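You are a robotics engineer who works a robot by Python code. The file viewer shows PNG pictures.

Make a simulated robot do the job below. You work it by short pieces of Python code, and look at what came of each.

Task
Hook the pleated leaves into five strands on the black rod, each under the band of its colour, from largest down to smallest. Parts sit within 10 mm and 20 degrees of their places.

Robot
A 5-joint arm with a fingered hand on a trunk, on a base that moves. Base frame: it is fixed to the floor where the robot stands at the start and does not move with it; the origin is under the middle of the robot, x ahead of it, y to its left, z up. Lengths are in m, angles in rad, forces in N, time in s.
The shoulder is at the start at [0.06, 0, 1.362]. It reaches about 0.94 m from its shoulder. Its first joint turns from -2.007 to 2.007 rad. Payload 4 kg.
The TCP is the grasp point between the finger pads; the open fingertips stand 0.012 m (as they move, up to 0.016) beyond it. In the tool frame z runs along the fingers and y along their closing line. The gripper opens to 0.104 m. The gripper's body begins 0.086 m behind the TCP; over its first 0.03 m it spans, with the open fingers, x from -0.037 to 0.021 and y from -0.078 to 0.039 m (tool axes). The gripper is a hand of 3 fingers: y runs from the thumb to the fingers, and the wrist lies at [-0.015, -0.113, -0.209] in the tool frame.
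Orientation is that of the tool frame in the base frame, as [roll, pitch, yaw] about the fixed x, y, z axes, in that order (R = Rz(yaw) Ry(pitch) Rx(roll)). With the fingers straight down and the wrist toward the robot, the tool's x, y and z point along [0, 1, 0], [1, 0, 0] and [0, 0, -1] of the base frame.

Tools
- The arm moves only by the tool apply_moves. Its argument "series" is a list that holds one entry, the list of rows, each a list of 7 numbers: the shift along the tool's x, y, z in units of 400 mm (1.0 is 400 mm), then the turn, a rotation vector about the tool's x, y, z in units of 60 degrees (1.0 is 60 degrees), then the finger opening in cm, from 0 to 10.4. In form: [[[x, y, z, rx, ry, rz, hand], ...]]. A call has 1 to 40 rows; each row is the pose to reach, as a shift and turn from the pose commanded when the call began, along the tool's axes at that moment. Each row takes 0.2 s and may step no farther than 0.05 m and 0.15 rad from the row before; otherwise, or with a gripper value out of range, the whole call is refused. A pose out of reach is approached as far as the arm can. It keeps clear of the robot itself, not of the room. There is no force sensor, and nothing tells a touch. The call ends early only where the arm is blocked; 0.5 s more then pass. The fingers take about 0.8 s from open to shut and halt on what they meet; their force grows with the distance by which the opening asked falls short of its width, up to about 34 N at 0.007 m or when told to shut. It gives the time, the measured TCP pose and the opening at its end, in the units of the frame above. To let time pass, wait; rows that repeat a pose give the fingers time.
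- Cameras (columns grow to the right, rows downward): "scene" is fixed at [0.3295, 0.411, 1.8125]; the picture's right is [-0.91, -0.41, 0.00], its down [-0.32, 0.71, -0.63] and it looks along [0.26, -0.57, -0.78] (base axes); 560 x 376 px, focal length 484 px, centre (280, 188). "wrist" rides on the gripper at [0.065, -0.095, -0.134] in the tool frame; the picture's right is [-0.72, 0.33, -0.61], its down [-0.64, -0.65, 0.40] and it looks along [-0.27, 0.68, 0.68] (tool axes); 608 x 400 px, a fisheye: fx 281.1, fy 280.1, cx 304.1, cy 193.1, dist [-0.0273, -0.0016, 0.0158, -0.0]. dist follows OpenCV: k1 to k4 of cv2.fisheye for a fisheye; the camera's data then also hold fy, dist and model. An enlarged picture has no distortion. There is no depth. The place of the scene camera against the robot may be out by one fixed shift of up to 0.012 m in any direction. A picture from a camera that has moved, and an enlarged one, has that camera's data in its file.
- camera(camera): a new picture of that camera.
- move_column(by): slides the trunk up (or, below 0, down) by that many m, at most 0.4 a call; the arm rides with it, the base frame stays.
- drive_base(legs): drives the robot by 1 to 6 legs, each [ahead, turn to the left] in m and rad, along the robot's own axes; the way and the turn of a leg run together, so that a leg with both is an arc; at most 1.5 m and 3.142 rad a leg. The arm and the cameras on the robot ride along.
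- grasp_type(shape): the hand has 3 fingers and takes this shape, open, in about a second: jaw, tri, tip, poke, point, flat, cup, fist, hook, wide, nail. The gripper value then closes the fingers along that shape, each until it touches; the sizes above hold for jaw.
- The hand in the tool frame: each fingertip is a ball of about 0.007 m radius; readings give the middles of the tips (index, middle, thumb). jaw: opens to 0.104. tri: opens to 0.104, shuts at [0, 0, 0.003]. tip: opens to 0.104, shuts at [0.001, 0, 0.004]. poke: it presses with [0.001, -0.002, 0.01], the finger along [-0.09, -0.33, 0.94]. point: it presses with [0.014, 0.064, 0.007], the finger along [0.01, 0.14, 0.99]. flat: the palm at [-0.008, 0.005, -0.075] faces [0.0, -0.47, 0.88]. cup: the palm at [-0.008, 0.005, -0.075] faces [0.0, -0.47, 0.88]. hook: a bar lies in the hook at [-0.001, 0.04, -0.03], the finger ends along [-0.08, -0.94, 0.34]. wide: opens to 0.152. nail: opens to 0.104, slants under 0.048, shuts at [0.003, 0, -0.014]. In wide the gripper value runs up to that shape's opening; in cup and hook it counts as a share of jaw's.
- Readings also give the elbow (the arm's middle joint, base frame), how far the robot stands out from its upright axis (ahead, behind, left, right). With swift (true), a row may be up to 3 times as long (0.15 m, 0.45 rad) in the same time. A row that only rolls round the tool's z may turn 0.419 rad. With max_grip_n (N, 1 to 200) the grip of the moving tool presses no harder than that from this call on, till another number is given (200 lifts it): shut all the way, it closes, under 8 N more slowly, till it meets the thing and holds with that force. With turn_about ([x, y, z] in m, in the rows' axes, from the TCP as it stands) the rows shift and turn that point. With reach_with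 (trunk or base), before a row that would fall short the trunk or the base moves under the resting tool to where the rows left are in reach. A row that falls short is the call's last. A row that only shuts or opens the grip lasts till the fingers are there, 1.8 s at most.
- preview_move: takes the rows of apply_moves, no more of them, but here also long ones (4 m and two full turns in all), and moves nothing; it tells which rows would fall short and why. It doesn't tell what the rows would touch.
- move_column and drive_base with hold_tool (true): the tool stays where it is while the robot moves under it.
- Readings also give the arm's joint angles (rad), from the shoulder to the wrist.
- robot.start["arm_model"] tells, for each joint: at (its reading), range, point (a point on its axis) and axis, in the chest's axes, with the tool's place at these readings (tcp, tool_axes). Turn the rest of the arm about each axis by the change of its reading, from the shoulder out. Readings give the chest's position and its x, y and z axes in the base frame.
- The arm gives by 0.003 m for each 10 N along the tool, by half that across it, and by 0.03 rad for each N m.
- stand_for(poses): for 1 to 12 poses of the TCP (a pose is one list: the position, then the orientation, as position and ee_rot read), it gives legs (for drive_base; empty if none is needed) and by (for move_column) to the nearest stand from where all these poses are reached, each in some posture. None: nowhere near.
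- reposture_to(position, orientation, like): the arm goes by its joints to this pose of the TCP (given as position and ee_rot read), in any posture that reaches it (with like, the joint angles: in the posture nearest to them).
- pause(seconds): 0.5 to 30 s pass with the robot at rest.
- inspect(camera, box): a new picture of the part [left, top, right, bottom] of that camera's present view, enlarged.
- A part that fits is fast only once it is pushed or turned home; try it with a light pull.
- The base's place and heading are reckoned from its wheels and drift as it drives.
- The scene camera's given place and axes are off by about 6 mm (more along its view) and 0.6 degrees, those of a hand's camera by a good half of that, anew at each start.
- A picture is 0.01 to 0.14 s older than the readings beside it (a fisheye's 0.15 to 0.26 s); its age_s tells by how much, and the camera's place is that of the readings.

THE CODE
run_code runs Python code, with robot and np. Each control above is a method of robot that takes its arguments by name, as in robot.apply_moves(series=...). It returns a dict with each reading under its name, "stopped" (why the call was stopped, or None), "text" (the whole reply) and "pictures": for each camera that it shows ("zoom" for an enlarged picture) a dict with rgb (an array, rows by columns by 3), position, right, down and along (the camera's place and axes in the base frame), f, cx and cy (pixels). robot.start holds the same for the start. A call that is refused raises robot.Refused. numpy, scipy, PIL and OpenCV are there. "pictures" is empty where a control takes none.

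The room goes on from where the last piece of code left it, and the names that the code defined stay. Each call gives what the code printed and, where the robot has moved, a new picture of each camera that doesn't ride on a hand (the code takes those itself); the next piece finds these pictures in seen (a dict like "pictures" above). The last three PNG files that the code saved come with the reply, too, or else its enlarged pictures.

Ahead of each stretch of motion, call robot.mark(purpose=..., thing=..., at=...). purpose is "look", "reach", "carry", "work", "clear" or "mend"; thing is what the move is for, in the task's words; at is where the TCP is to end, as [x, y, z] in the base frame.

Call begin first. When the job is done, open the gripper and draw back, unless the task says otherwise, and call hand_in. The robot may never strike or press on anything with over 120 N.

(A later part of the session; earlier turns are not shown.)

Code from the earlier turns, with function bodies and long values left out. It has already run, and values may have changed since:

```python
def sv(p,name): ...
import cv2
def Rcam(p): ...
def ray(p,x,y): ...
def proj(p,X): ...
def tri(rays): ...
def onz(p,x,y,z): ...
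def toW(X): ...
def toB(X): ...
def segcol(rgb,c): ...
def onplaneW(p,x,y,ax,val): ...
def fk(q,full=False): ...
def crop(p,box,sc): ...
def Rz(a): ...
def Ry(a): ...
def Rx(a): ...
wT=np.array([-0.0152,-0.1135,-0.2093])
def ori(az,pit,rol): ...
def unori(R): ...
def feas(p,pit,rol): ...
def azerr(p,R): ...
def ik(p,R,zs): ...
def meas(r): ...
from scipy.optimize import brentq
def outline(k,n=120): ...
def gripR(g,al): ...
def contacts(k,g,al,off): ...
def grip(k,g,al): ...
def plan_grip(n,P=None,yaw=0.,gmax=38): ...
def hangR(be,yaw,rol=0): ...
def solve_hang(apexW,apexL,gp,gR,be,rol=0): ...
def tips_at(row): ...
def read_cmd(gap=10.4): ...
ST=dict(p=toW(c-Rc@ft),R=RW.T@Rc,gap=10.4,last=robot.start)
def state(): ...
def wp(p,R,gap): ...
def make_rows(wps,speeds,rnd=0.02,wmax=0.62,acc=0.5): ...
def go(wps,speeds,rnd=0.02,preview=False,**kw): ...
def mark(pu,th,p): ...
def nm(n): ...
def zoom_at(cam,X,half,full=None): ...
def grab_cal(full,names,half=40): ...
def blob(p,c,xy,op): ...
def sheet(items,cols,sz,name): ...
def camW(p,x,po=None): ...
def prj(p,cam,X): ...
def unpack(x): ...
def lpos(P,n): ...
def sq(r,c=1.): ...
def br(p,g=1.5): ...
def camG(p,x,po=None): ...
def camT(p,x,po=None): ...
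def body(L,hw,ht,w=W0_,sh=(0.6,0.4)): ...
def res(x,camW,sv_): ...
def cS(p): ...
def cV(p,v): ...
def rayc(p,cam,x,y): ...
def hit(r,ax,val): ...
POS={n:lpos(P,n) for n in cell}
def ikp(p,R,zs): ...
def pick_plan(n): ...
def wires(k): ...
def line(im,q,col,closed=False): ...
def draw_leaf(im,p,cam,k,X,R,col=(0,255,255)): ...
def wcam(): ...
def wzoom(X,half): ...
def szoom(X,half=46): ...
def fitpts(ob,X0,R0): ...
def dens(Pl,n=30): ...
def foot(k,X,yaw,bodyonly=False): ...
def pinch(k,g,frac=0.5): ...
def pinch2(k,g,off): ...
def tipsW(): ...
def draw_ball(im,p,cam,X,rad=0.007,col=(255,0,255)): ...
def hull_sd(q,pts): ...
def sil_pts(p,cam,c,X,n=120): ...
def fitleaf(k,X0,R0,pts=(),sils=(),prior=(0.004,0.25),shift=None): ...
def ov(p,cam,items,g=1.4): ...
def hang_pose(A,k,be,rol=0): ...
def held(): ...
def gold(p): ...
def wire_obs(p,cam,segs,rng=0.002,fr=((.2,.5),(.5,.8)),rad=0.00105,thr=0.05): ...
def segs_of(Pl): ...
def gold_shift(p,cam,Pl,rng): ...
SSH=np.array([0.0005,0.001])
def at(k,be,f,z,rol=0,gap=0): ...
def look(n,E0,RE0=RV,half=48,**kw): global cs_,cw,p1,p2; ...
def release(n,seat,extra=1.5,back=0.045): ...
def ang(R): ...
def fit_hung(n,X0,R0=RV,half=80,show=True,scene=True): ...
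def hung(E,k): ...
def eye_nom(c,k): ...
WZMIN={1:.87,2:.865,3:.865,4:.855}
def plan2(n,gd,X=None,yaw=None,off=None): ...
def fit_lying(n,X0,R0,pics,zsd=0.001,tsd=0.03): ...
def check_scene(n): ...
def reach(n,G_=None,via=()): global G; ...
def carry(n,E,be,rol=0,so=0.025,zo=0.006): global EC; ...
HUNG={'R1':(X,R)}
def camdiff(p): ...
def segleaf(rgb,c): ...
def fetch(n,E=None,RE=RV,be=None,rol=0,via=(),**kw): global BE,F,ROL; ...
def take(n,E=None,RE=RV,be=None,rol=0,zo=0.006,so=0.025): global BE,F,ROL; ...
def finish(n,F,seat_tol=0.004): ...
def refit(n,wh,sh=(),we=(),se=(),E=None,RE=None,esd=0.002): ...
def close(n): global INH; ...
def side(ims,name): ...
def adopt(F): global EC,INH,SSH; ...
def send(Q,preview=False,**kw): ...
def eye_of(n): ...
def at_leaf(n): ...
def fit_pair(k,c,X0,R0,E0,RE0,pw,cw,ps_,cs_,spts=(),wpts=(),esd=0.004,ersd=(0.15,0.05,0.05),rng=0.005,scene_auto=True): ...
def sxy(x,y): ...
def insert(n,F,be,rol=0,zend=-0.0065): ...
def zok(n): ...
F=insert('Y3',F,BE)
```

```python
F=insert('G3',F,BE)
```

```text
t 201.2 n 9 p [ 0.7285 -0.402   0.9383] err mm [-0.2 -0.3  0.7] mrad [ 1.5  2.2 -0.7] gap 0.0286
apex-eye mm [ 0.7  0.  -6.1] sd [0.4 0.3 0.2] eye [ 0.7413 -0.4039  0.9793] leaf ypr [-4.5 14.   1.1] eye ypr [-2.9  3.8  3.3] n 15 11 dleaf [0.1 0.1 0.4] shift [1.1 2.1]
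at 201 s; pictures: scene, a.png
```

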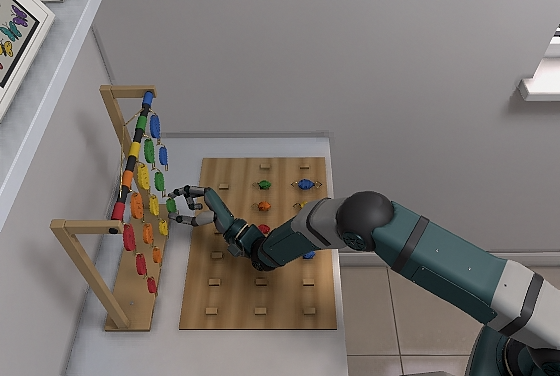

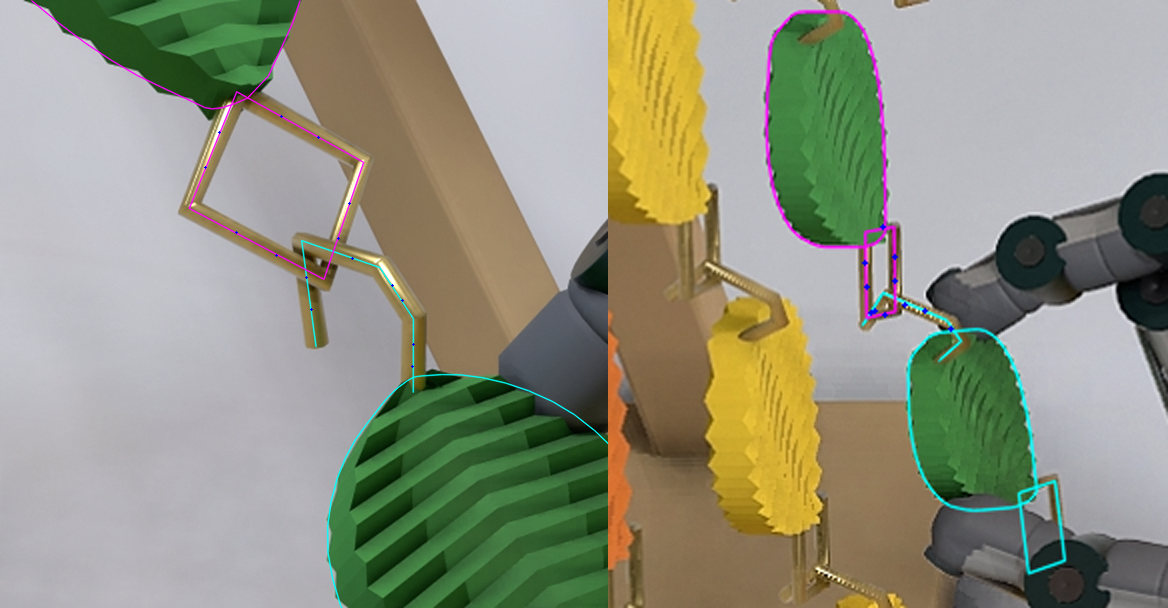

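```python
finish('G3',F)
if zok('G3'): fetch('B3',*eye_of('B3'))
```

```text
t 203.4 n 5 p [ 0.6837 -0.398   0.9379] err mm [-0.1 -0.3  0.3] mrad [4.6 3.  0.1] gap 0.0463
G3 hangs at [ 0.7445 -0.4098  0.9326] d [ 3.2 -5.9 -0.2] ypr [ 1.   2.7 -0.8]
from nominal place [-0.1 -0.7  1.6]
B3 scene: off its place by [ 0.1  0.4 -0. ] yaw 1.7
t 207.3 n 18 p [ 0.4222 -0.5732  0.8031] err mm [-1.2 -0.1  0. ] mrad [ 1.7  2.2 -2.8] gap 0.0483
B3 wrist: off by [-0.8 -1.3 -0.6] yaw 1.5 tips z [0.799  0.8006]
t 208.6 n 1 p [ 0.4225 -0.5733  0.803 ] err mm [-0.9 -0.2 -0.1] mrad [ 1.7  2.2 -2.8] gap 0.027
gap 0.027 expected 0.0327
t 212.5 n 17 p [ 0.7164 -0.4783  0.9477] err mm [-0.7  1.1 -0.5] mrad [-1.8 -1.3  1. ] gap 0.0259
apex-eye mm [-25.2  -0.1   4.6] sd [0.3 0.3 0.1] eye [ 0.7474 -0.4786  0.9784] leaf ypr [-3.9  2.7  0.2] eye ypr [-2.9 -0.   0.5] n 16 13 dleaf [ 0.5 -2.3 -1.3] shift [1.1 1.3]
at 213 s; pictures: scene, c.png, b.png, a.png
```

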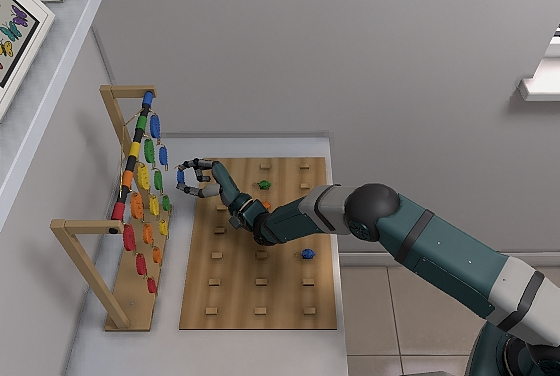

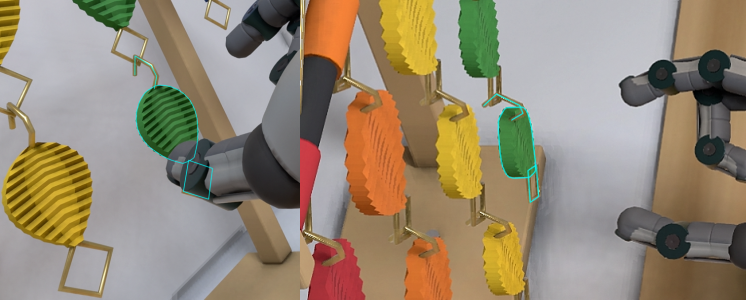

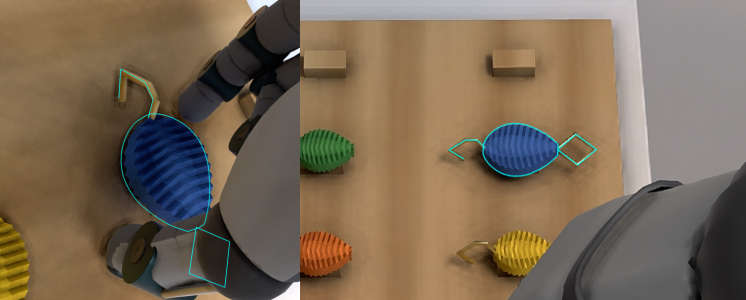

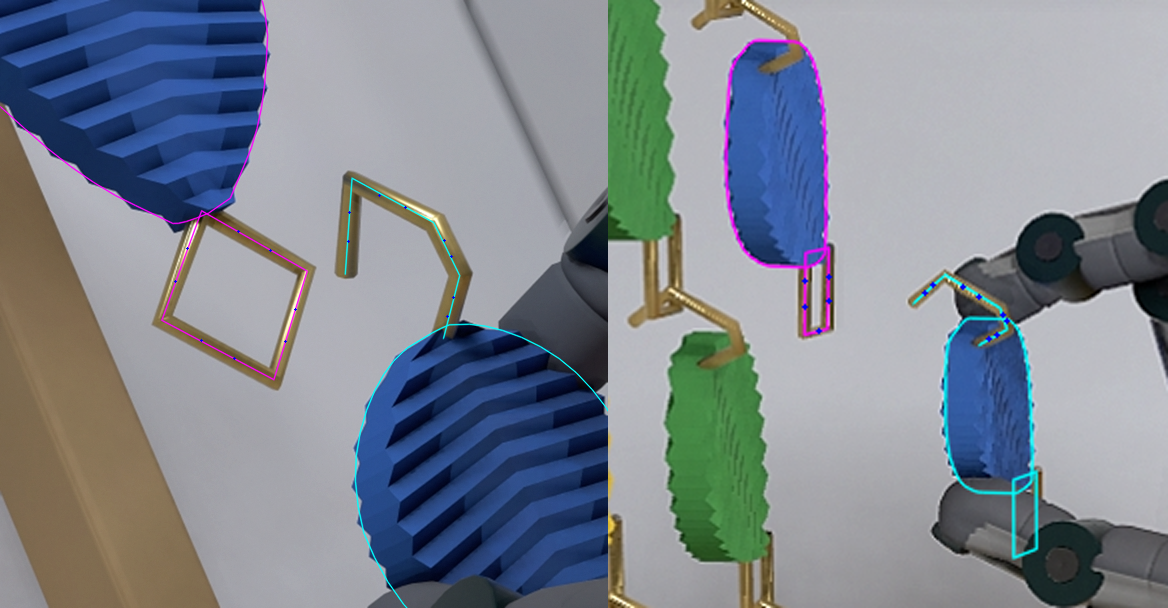

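```python
F=insert('B3',F,BE)
```

```text
t 214.6 n 9 p [ 0.7413 -0.4798  0.9373] err mm [-1.3 -1.   1.1] mrad [ 1.2  0.8 -1.8] gap 0.0259
apex-eye mm [-1.2  0.1 -4.3] sd [0.3 0.3 0.1] eye [ 0.7474 -0.4798  0.9769] leaf ypr [-3.5  1.4 -0.2] eye ypr [-3.3  0.1  0.8] n 16 13 dleaf [-0.   0.1 -0.1] shift [0.9 1.5]
at 215 s; pictures: scene, a.png
```

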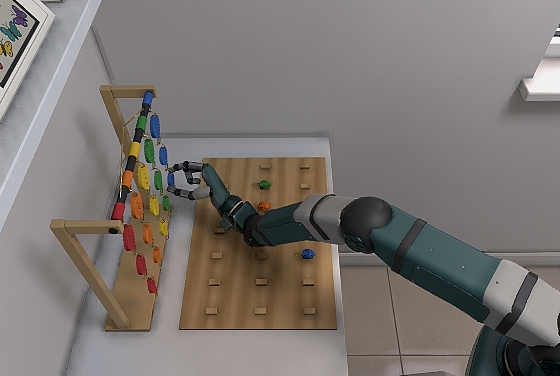

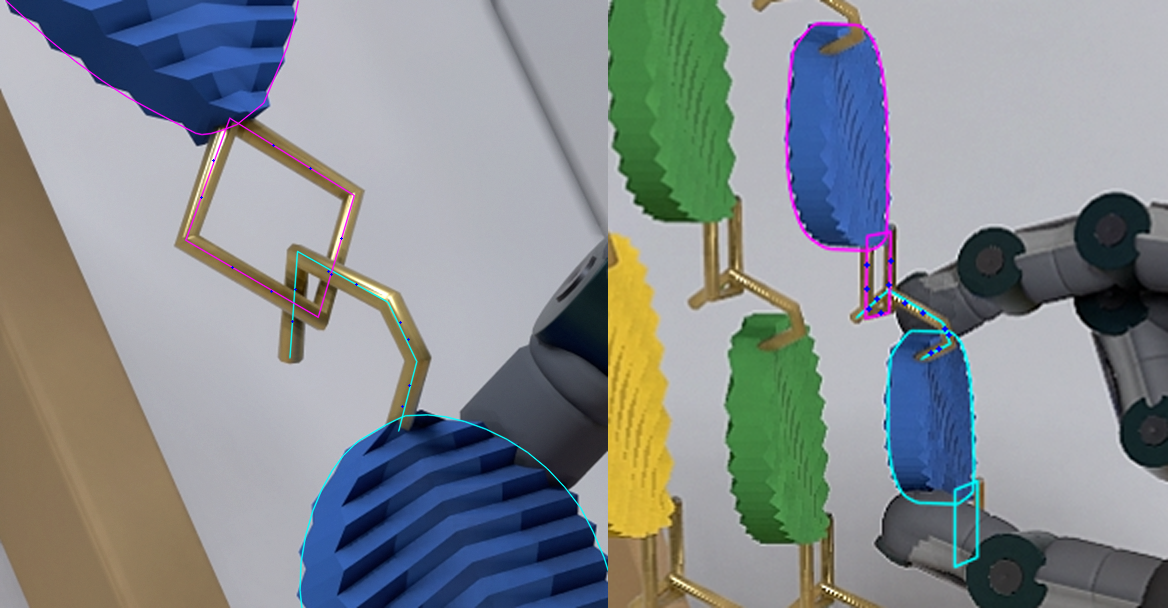

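```python
finish('B3',F)
WZMIN[4]=0.858
for n in POS:
    if n[1]=='4': POS[n][2]=0.7997
def release(n,seat,extra=1.5,back=0.045):
    gap=ST['last']['finger_gap']*100+extra;a=seat.copy();c=seat.copy();c[5]=gap
    c[:3]-=Rz(np.radians(-5))@np.array([back,0,0]);c[2]+=0.008
    if np.linalg.norm(a[:3]-ST['p'])>0.0007: send(np.array([a]))
    mark('clear',nm(n),c)
    s0=dict(ST);ST['gap']=gap;Q=make_rows([c],0.1);ST.update(s0)
    return send(np.r_[[np.r_[state()[:5],gap]],Q])
SAG=np.array([-0.0006,0.0003,-0.0003])
if zok('B3'):
    fetch('R4',*eye_of('R4'),zo=0.007);print(np.degrees(BE))
```

```text
t 216.7 n 5 p [ 0.6974 -0.4745  0.9364] err mm [-0.4  0.4  0.2] mrad [4.2 0.4 1.9] gap 0.0448
B3 hangs at [ 0.7458 -0.4775  0.9323] d [-1.6  2.3  2. ] ypr [-2.   0.2  2.9]
from nominal place [1.5 0.2 2.2]
R4 scene: off its place by [0. 0. 0.] yaw 0.4
t 220.6 n 17 p [ 0.5309 -0.4306  0.8054] err mm [-0.6 -1.2  1.4] mrad [-1.1 -1.1  0.3] gap 0.0423
R4 wrist: off by [ 1.2 -2.5 -1.2] yaw 0.8 tips z [0.802  0.8024]
t 222.3 n 1 p [ 0.5311 -0.4306  0.8051] err mm [-0.4 -1.2  1.1] mrad [-1.1 -1.1  0.3] gap 0.0247
gap 0.0247 expected 0.0260
t 225.6 n 14 p [ 0.6957 -0.2109  0.8807] err mm [-0.5 -0.9  0.5] mrad [-0.9 -1.5  0.5] gap 0.0234
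apex-eye mm [-24.1  -3.2   5.7] sd [0.3 0.2 0.2] eye [ 0.7407 -0.2042  0.9026] leaf ypr [ 6.5 26.5 -2.5] eye ypr [ 8.7  3.5 -0. ] n 16 12 dleaf [ 1.2 -1.1 -0.7] shift [1.7 1.2]
64.0
at 226 s; pictures: scene, c.png, b.png, a.png
```

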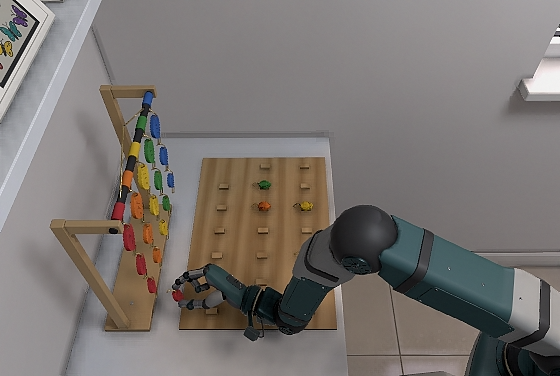

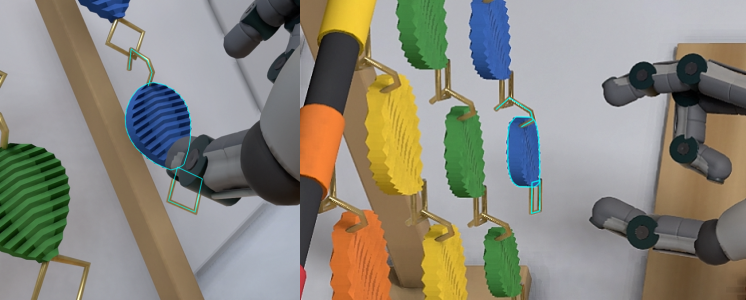

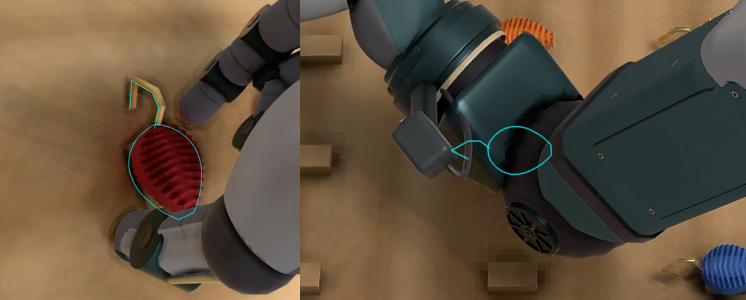

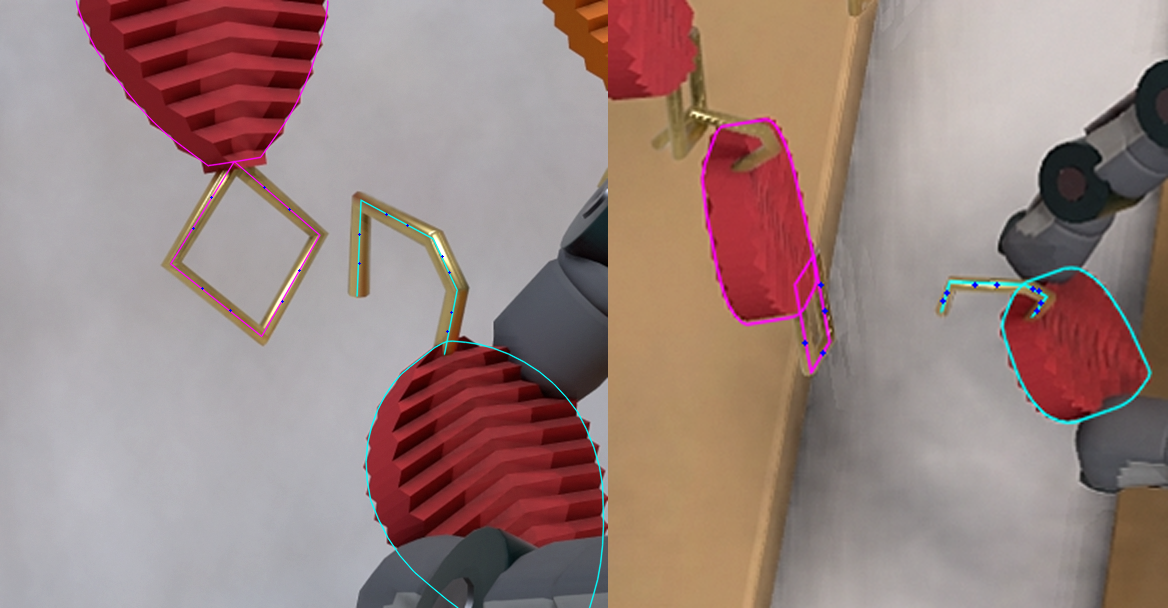

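```python
def tipgeo(be): return -0.0084*np.cos(be)+0.0081*np.sin(be),0.0084*np.sin(be)+0.0081*np.cos(be)
def near(n,F,be,rol=0):
    adopt(F);tf,tz=tipgeo(be);z0=min(tz-0.003,0.0066)
    w=at(4,be,-tf-0.007,z0,rol);print('wrist z',(w[:3]+feas(w[:3],w[3],w[4])@wT)[2],'aim',round(-tf-0.007,4),z0)
    go([w],0.04);return look(n,F['E'],F['RE'],esd=0.0015,rng=0.003,half=44)
def insert4(n,F,be,rol=0,zend=-0.0062):
    global EC
    adopt(F);pm,Rm=meas(ST['last']);EC=F['E']+0.7*(ST['p']-pm);tf,tz=tipgeo(be);z0=min(tz-0.003,0.0066);z1=tz-0.0076
    go([at(4,be,-tf-0.002,z0,rol),at(4,be,-tf+0.001,z0-0.0005,rol),at(4,be,0.0012,z1,rol),at(4,be,0.0008,zend,rol)],[0.015,0.015,0.012,0.02],rnd=0.001)
    return look(n,F['E'],F['RE'],esd=0.0015,rng=0.003,half=44)
BE=np.radians(67);F=near('R4',F,BE)
```

```text
wrist z 0.8686237011721609 aim -0.0112 0.0066
t 226.5 n 3 p [ 0.7095 -0.2076  0.8801] err mm [-0.9  0.5  0.4] mrad [-1.   3.7 -0.9] gap 0.0229
apex-eye mm [-11.3  -2.7   6.9] sd [0.4 0.2 0.2] eye [ 0.7411 -0.2029  0.9018] leaf ypr [ 8.6 23.3  0.2] eye ypr [8.8 3.5 0.5] n 16 13 dleaf [ 0.8 -0.4 -0.1] shift [2.2 0.2]
at 226 s; pictures: scene, a.png
```

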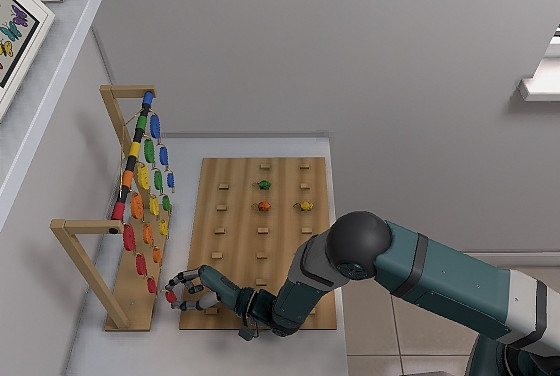

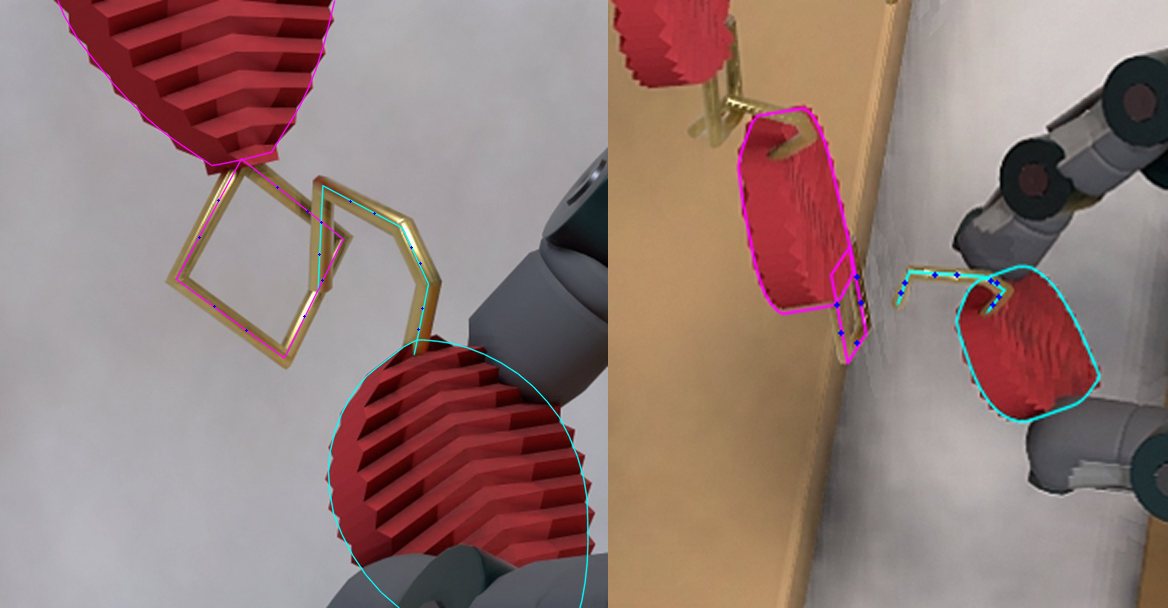

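```python
F=insert4('R4',F,BE)
```

```text
t 228.3 n 8 p [ 0.7218 -0.2047  0.8661] err mm [-0.6  0.7 -0.5] mrad [ 0.9  3.4 -0.2] gap 0.0237
apex-eye mm [ 1.3  1.1 -4.8] sd [0.4 0.2 0.2] eye [ 0.7412 -0.2038  0.8999] leaf ypr [12.  24.8  2.4] eye ypr [7.3 3.8 0.4] n 16 10 dleaf [-0.6  0.3  0.8] shift [2.3 0.2]
at 228 s; pictures: scene, a.png
```

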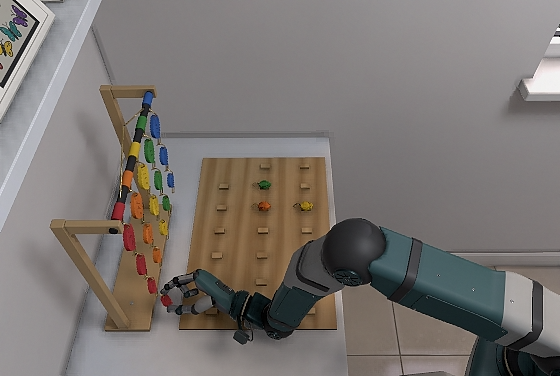

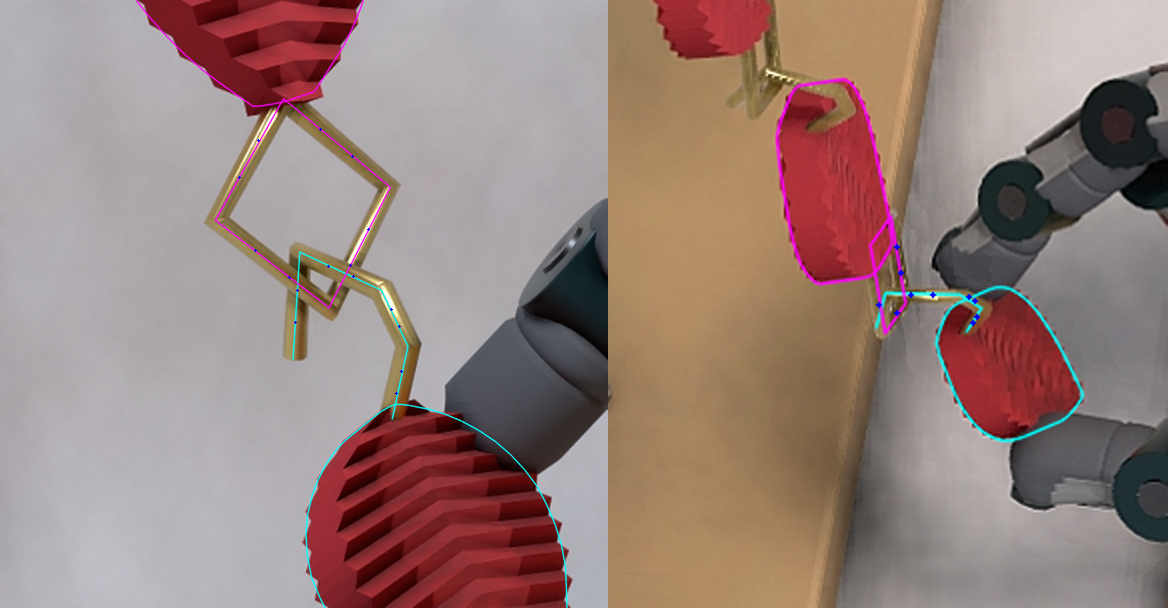

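```python
finish('R4',F);zok('R4')
X,R,ims=fit_hung('R4',*HUNG['R4'],half=55);side(ims,'c.png')
```

```text
t 230.7 n 5 p [ 0.675  -0.2013  0.8752] err mm [-2.6  0.1  0.6] mrad [ 3.  -1.  -0.9] gap 0.0424
R4 hangs at [ 0.7474 -0.2036  0.8606] d [6.3 0.2 2.8] ypr [ 6.4 -5.3  0.2]
from nominal place [4.5 0.3 3.1]
R4 hangs at [ 0.7473 -0.2035  0.8606] d [-0.1  0.1  0.1] ypr [ 6.2 -5.1  0.3]
at 231 s; pictures: scene, c.png
```

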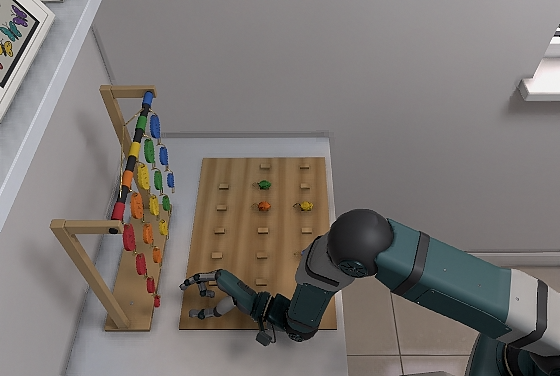

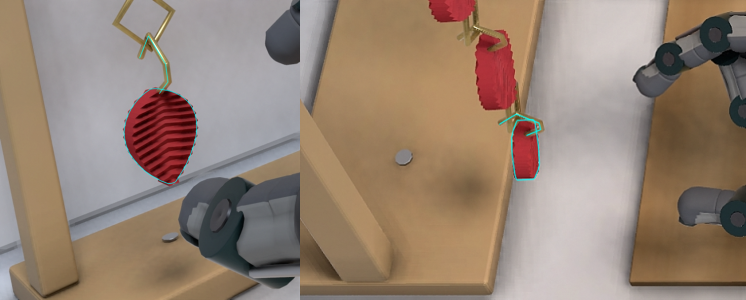

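```python
SAG=np.array([-0.0006,0.0003,0.0005])
fetch('O4',*eye_of('O4'),be=np.radians(70),zo=0.0066,so=0.021)
```

```text
O4 scene: off its place by [0.8 0.6 0. ] yaw 4.9
t 234.1 n 15 p [ 0.5313 -0.5019  0.8041] err mm [-0.6 -0.9  0.9] mrad [ 0.3 -2.9 -6. ] gap 0.0425
O4 wrist: off by [0.5 1.5 0.4] yaw 12.3 tips z [0.8001 0.8015]
t 235.6 n 1 p [ 0.5313 -0.5021  0.804 ] err mm [-0.7 -1.1  0.8] mrad [ 0.3 -2.9 -6. ] gap 0.0224
gap 0.0224 expected 0.0259
t 239.1 n 15 p [ 0.7078 -0.2779  0.8773] err mm [-0.3  0.1  0.6] mrad [ 5.  -0.   1.5] gap 0.0224
apex-eye mm [-19.3  -2.9   4.8] sd [0.4 0.3 0.2] eye [ 0.7437 -0.2733  0.902 ] leaf ypr [ 9.1 21.8  3.9] eye ypr [ 1.4  1.7 -0.3] n 16 6 dleaf [-0.  -0.4  0.1] shift [2.1 1. ]
at 239 s; pictures: scene, b.png, a.png
```

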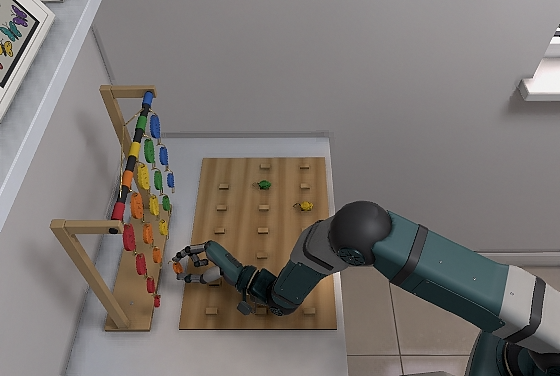

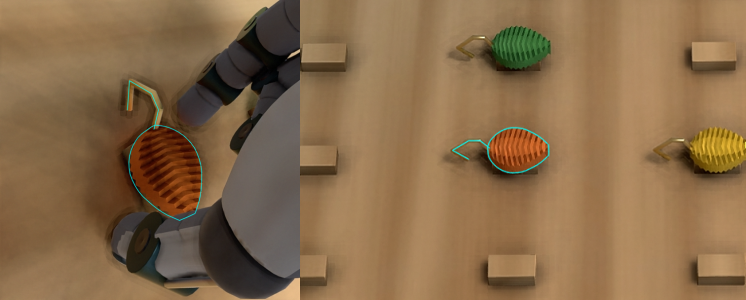

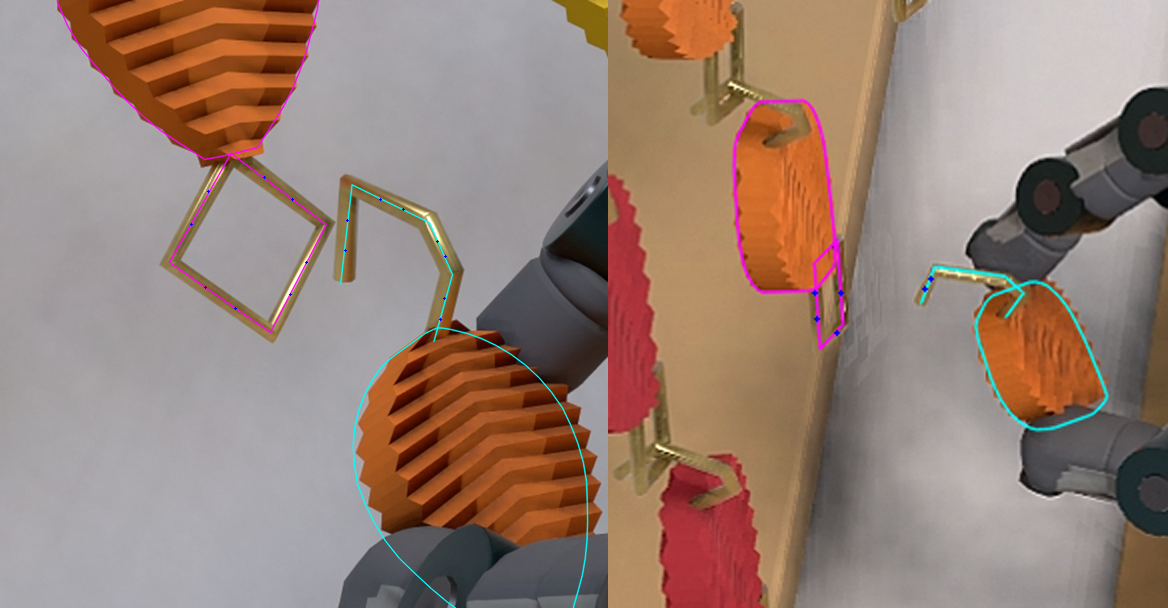

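```python
_seg=segleaf
def segleaf(rgb,c):
    if c!='O' or not AIR: return _seg(rgb,c)
    f=cv2.GaussianBlur(rgb,(0,0),0.8).astype(float)+1;r,g,b=f[...,0],f[...,1],f[...,2]
    return cv2.morphologyEx(((g/r>0.3)&(g/r<0.64)&(b/g<0.78)).astype(np.uint8),cv2.MORPH_CLOSE,np.ones((5,5),np.uint8))
AIR=True
F=look('O4',F['E'],F['RE'],esd=0.002)
F=near('O4',F,BE)
```

```text
apex-eye mm [-19.3  -2.6   5. ] sd [0.4 0.3 0.2] eye [ 0.7434 -0.2731  0.902 ] leaf ypr [ 6.5 21.7  0.7] eye ypr [ 1.5  1.8 -0.3] n 16 9 dleaf [-0.  -1.3  0.3] shift [1.9 1.1]
wrist z 0.8539601444916483 aim -0.0117 0.0066
t 240.0 n 2 p [ 0.7162 -0.278   0.8792] err mm [-0.3 -0.9  1.5] mrad [-2.6  1.7 -2.2] gap 0.0224
apex-eye mm [-12.1  -1.    7.8] sd [0.4 0.3 0.2] eye [ 0.7433 -0.2742  0.9016] leaf ypr [ 6.5 20.4  0.3] eye ypr [ 1.1  2.1 -0.2] n 16 9 dleaf [-0.6  0.4 -0. ] shift [1.6 1.8]
at 240 s; pictures: scene, a.png
```

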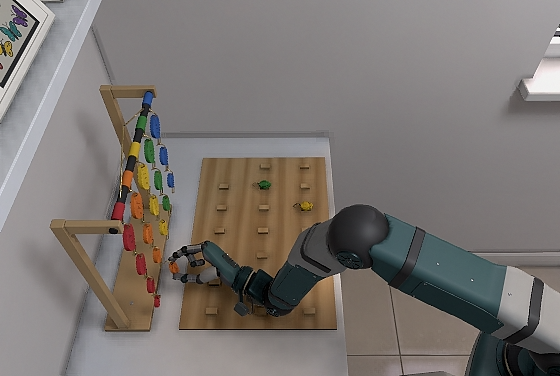

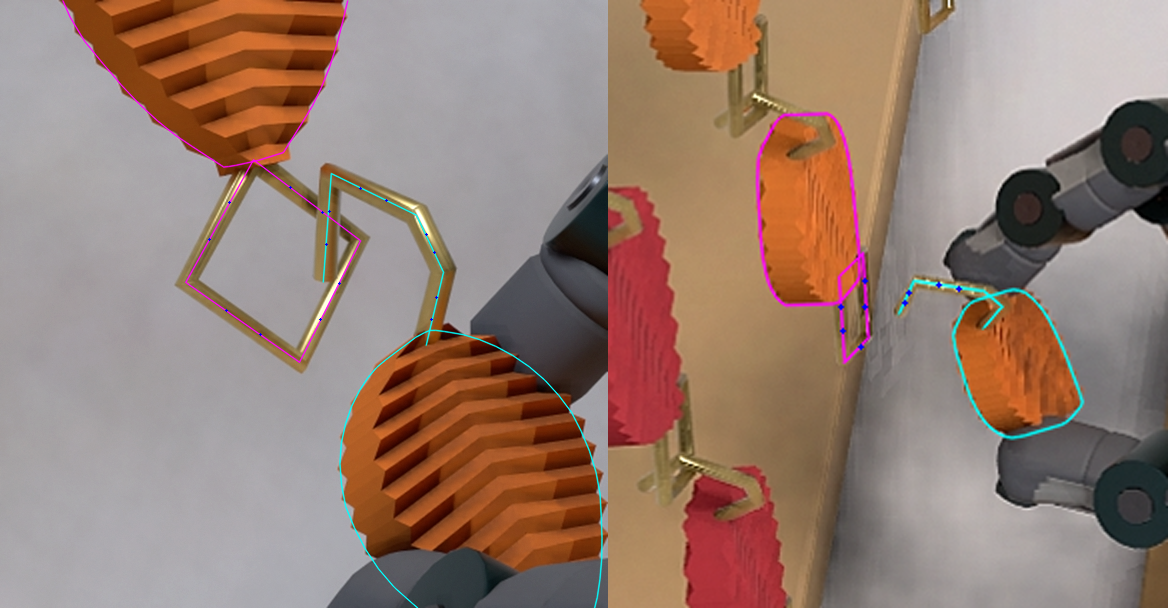

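```python
def be_max(F,wz=0.852):
    s=SSH.copy();adopt(F);globals()['SSH']=s
    def f(be): w=at(4,be,0,-0.0062);return (w[:3]+feas(w[:3],w[3],w[4])@wT)[2]-wz
    return brentq(f,0.8,1.6)
BE=be_max(F);print(np.degrees(BE))
F=insert4('O4',F,BE)
```

```text
66.77190403464911
t 241.9 n 8 p [ 0.7275 -0.2774  0.8658] err mm [-0.3 -0.7  0.8] mrad [ 1.8 -2.1 -2.2] gap 0.0196
apex-eye mm [ 1.9 -0.4 -5.2] sd [0.4 0.3 0.2] eye [ 0.7431 -0.2741  0.8999] leaf ypr [ 5.8 23.4 -0. ] eye ypr [0.5 2.2 0.4] n 16 8 dleaf [ 0.9 -0.1 -0.4] shift [1.5 1.5]
at 242 s; pictures: scene, a.png
```

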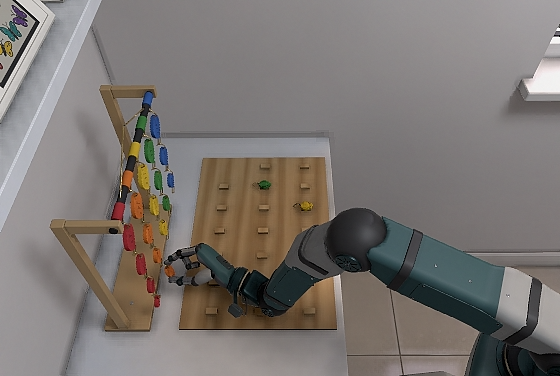

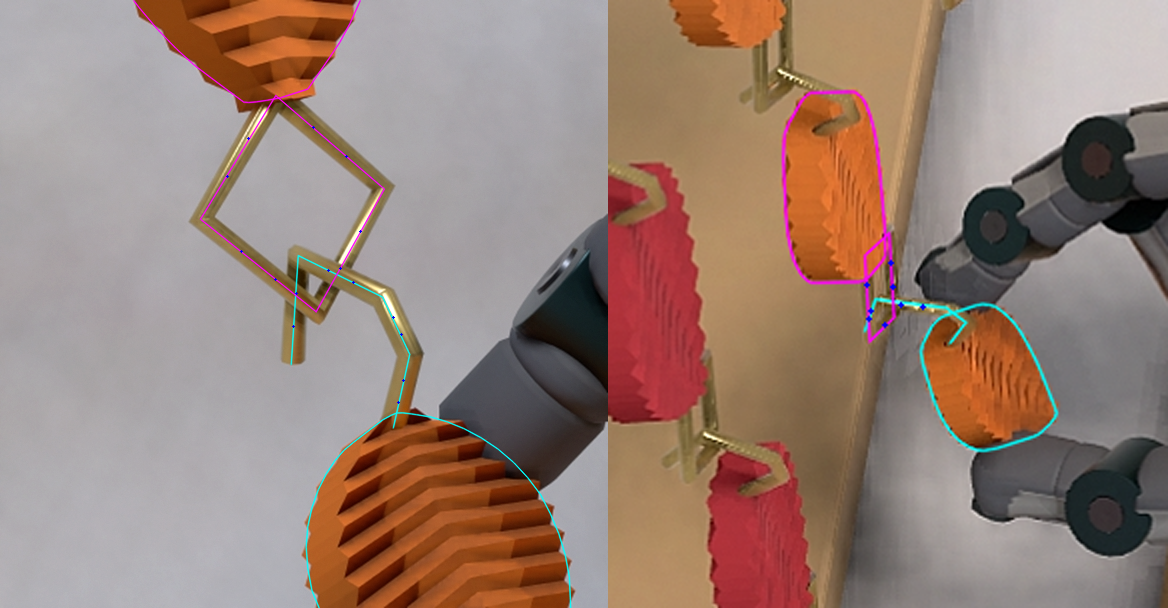

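```python
finish('O4',F)
if zok('O4'): fetch('Y4',*eye_of('Y4'),be=np.radians(68),zo=0.0068,so=0.016);print(np.degrees(be_max(F)))
```

```text
t 244.1 n 5 p [ 0.681  -0.2734  0.8725] err mm [-2.1 -0.7 -0.5] mrad [ 2.9 -1.8 -1.4] gap 0.0362
O4 hangs at [ 0.7449 -0.2754  0.8591] d [ 1.8 -1.4  1.3] ypr [ 1.8 -2.3  1.1]
from nominal place [ 0.9 -3.3  2.1]
Y4 scene: off its place by [ 0.5  0.6 -0. ] yaw 2.1
t 247.8 n 16 p [ 0.4225 -0.5018  0.8024] err mm [-0.3 -0.1 -0.8] mrad [-0.9 -1.5  0.4] gap 0.0388
Y4 wrist: off by [ 0.4  0.3 -0.9] yaw -0.6 tips z [0.799  0.7994]
t 249.3 n 1 p [ 0.4224 -0.5018  0.8022] err mm [-0.5 -0.2 -1. ] mrad [-0.9 -1.5  0.4] gap 0.0214
gap 0.0214 expected 0.0258
t 252.8 n 15 p [ 0.7078 -0.3456  0.8781] err mm [-1.9 -0.1 -0.2] mrad [-0.5 -0.2 -1.4] gap 0.022
apex-eye mm [-14.6  -1.7   5.4] sd [0.4 0.3 0.2] eye [ 0.7392 -0.3437  0.901 ] leaf ypr [ 4.3 23.4  3.8] eye ypr [ 0.6  3.8 -1. ] n 16 10 dleaf [ 1.4 -0.6 -0.4] shift [0.9 1.5]
69.86470191251642
at 253 s; pictures: scene, c.png, b.png, a.png
```

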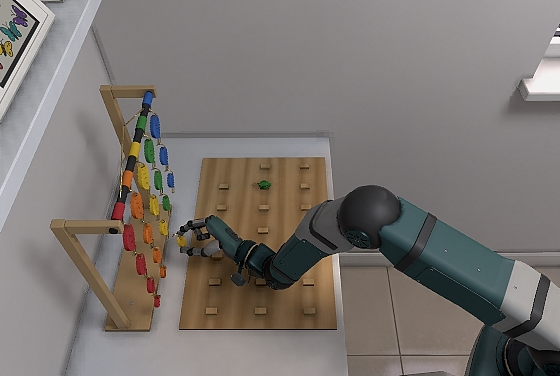

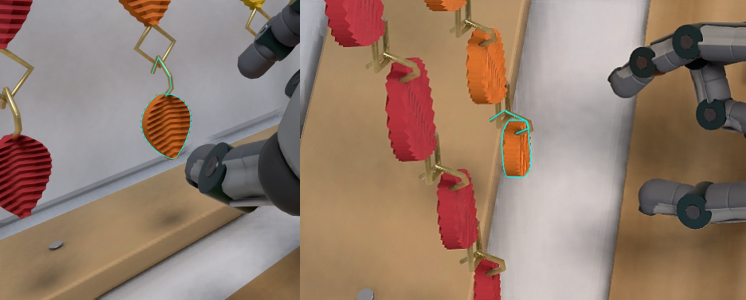

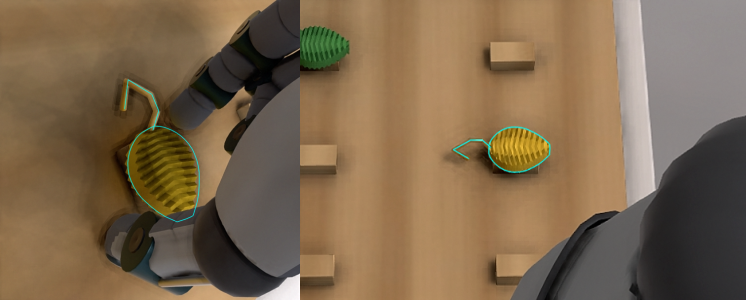

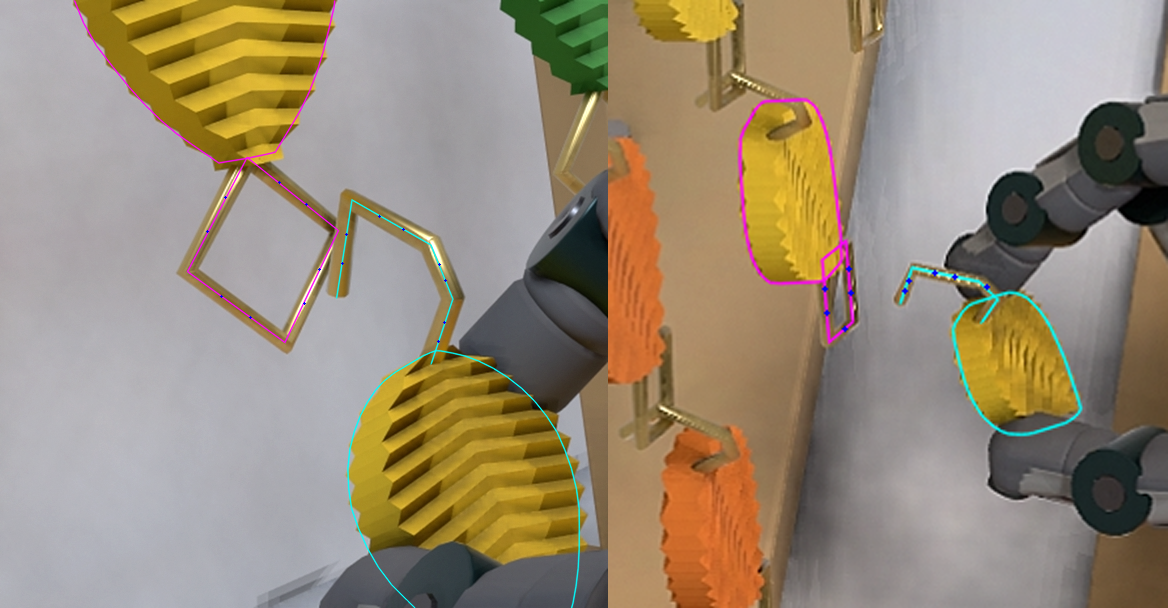

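```python
F=insert4('Y4',F,np.radians(68),np.radians(2))
```

```text
t 255.1 n 9 p [ 0.725  -0.3445  0.8668] err mm [-0.2 -0.1  0.5] mrad [-1.8 -2.1 -1.5] gap 0.0201
apex-eye mm [ 1.   0.3 -5.4] sd [0.7 0.5 0.2] eye [ 0.7392 -0.3425  0.9009] leaf ypr [ 3.4 20.8  0.1] eye ypr [ 0.3  4.  -0.4] n 16 7 dleaf [-0.2  0.2 -0.3] shift [1.4 1.2]
at 255 s; pictures: scene, a.png
```

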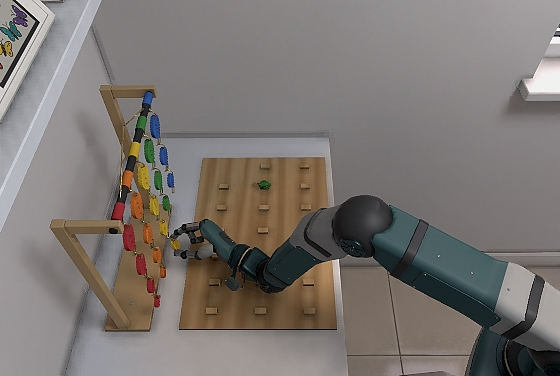

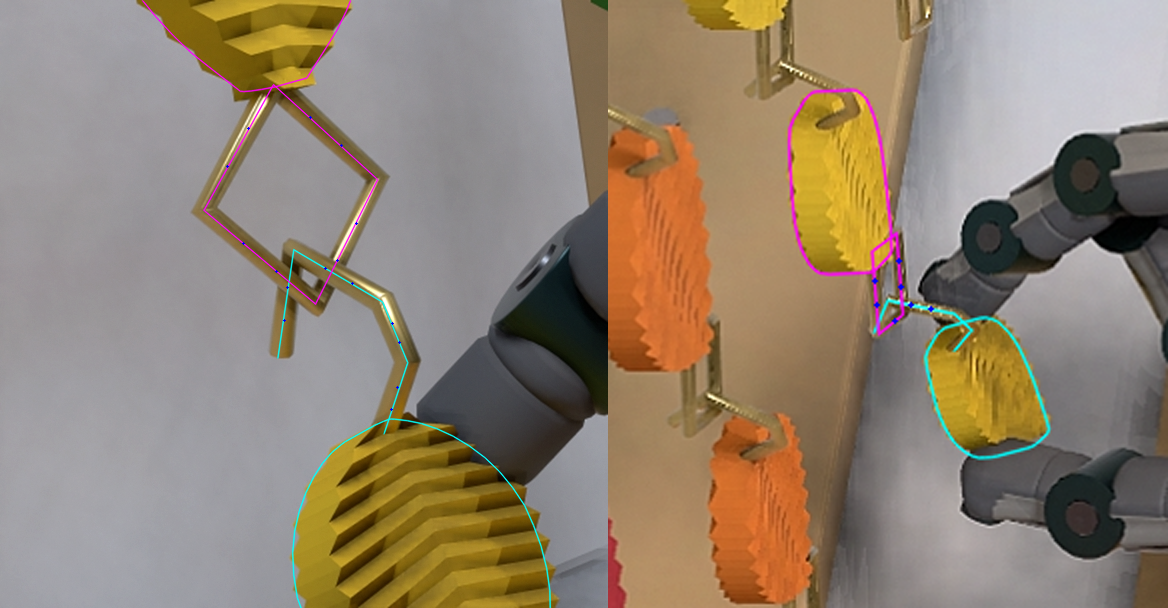

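```python
finish('Y4',F)
if zok('Y4'): fetch('B4',*eye_of('B4'),be=np.radians(65),zo=0.0068,so=0.016);print(np.degrees(be_max(F)))
```

```text
t 257.1 n 5 p [ 0.6796 -0.3407  0.8751] err mm [-0.8 -0.3  0.8] mrad [-0.7  0.4 -0.1] gap 0.0373
Y4 hangs at [ 0.7468 -0.3431  0.8592] d [ 7.7 -0.6  0.4] ypr [ 3.6 -2.7 -0.4]
from nominal place [ 3.1 -1.7  3.1]
B4 scene: off its place by [57.8 31.3 -0. ] yaw 3.1
t 260.4 n 14 p [ 0.4221 -0.358   0.8022] err mm [ 0.5  0.6 -1. ] mrad [ 1.1 -0.5 -1.6] gap 0.0405
B4 wrist: off by [ 0.8  1.1 -0.9] yaw 0.8 tips z [0.7987 0.7993]
t 261.9 n 1 p [ 0.4221 -0.3582  0.8022] err mm [ 0.5  0.5 -1. ] mrad [ 1.1 -0.5 -1.6] gap 0.0235
gap 0.0235 expected 0.0258
t 265.2 n 14 p [ 0.7134 -0.4707  0.8784] err mm [-0.8 -0.7  0.4] mrad [ 1.7  4.4 -0.5] gap 0.0235
apex-eye mm [-14.1   0.6   5.6] sd [0.3 0.4 0.2] eye [ 0.7457 -0.4755  0.9015] leaf ypr [-8.9 27.   0.2] eye ypr [-2.3  0.4  2.9] n 16 13 dleaf [ 1.1 -1.5  0.5] shift [0.8 2.1]
65.92988053521228
at 265 s; pictures: scene, c.png, b.png, a.png
```

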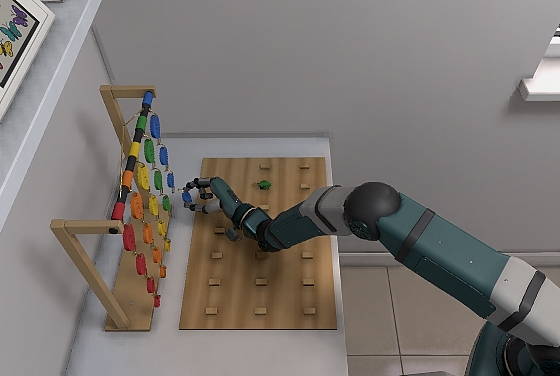

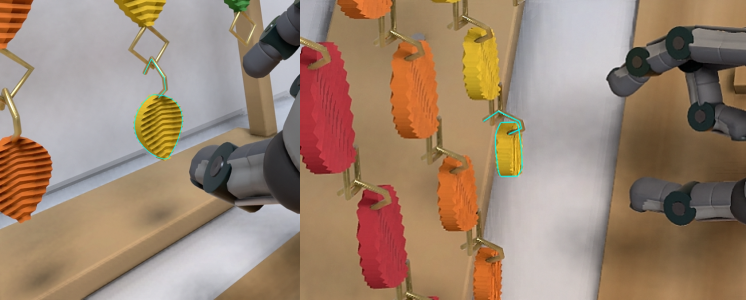

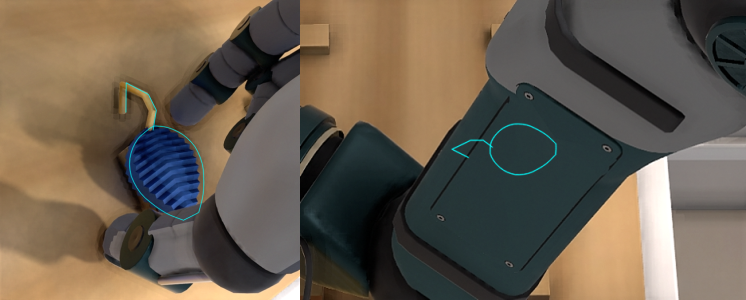

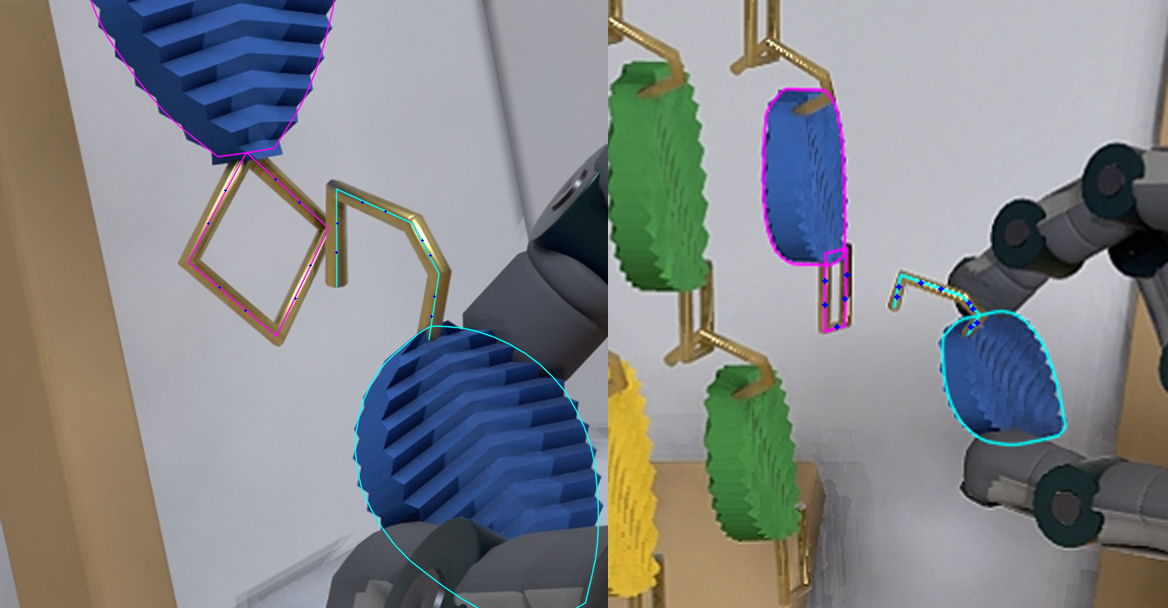

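```python
F=insert4('B4',F,np.radians(65))
```

```text
t 267.2 n 9 p [ 0.7297 -0.4713  0.866 ] err mm [-0.1  0.   0.3] mrad [3.4 1.7 0.3] gap 0.0221
apex-eye mm [ 1.3 -0.2 -4.2] sd [0.4 0.4 0.2] eye [ 0.7453 -0.4756  0.8999] leaf ypr [-8.5 24.5  2.4] eye ypr [-2.6  1.1  3.6] n 16 12 dleaf [0.3 0.7 0.3] shift [1.4 1.5]
at 267 s; pictures: scene, a.png
```

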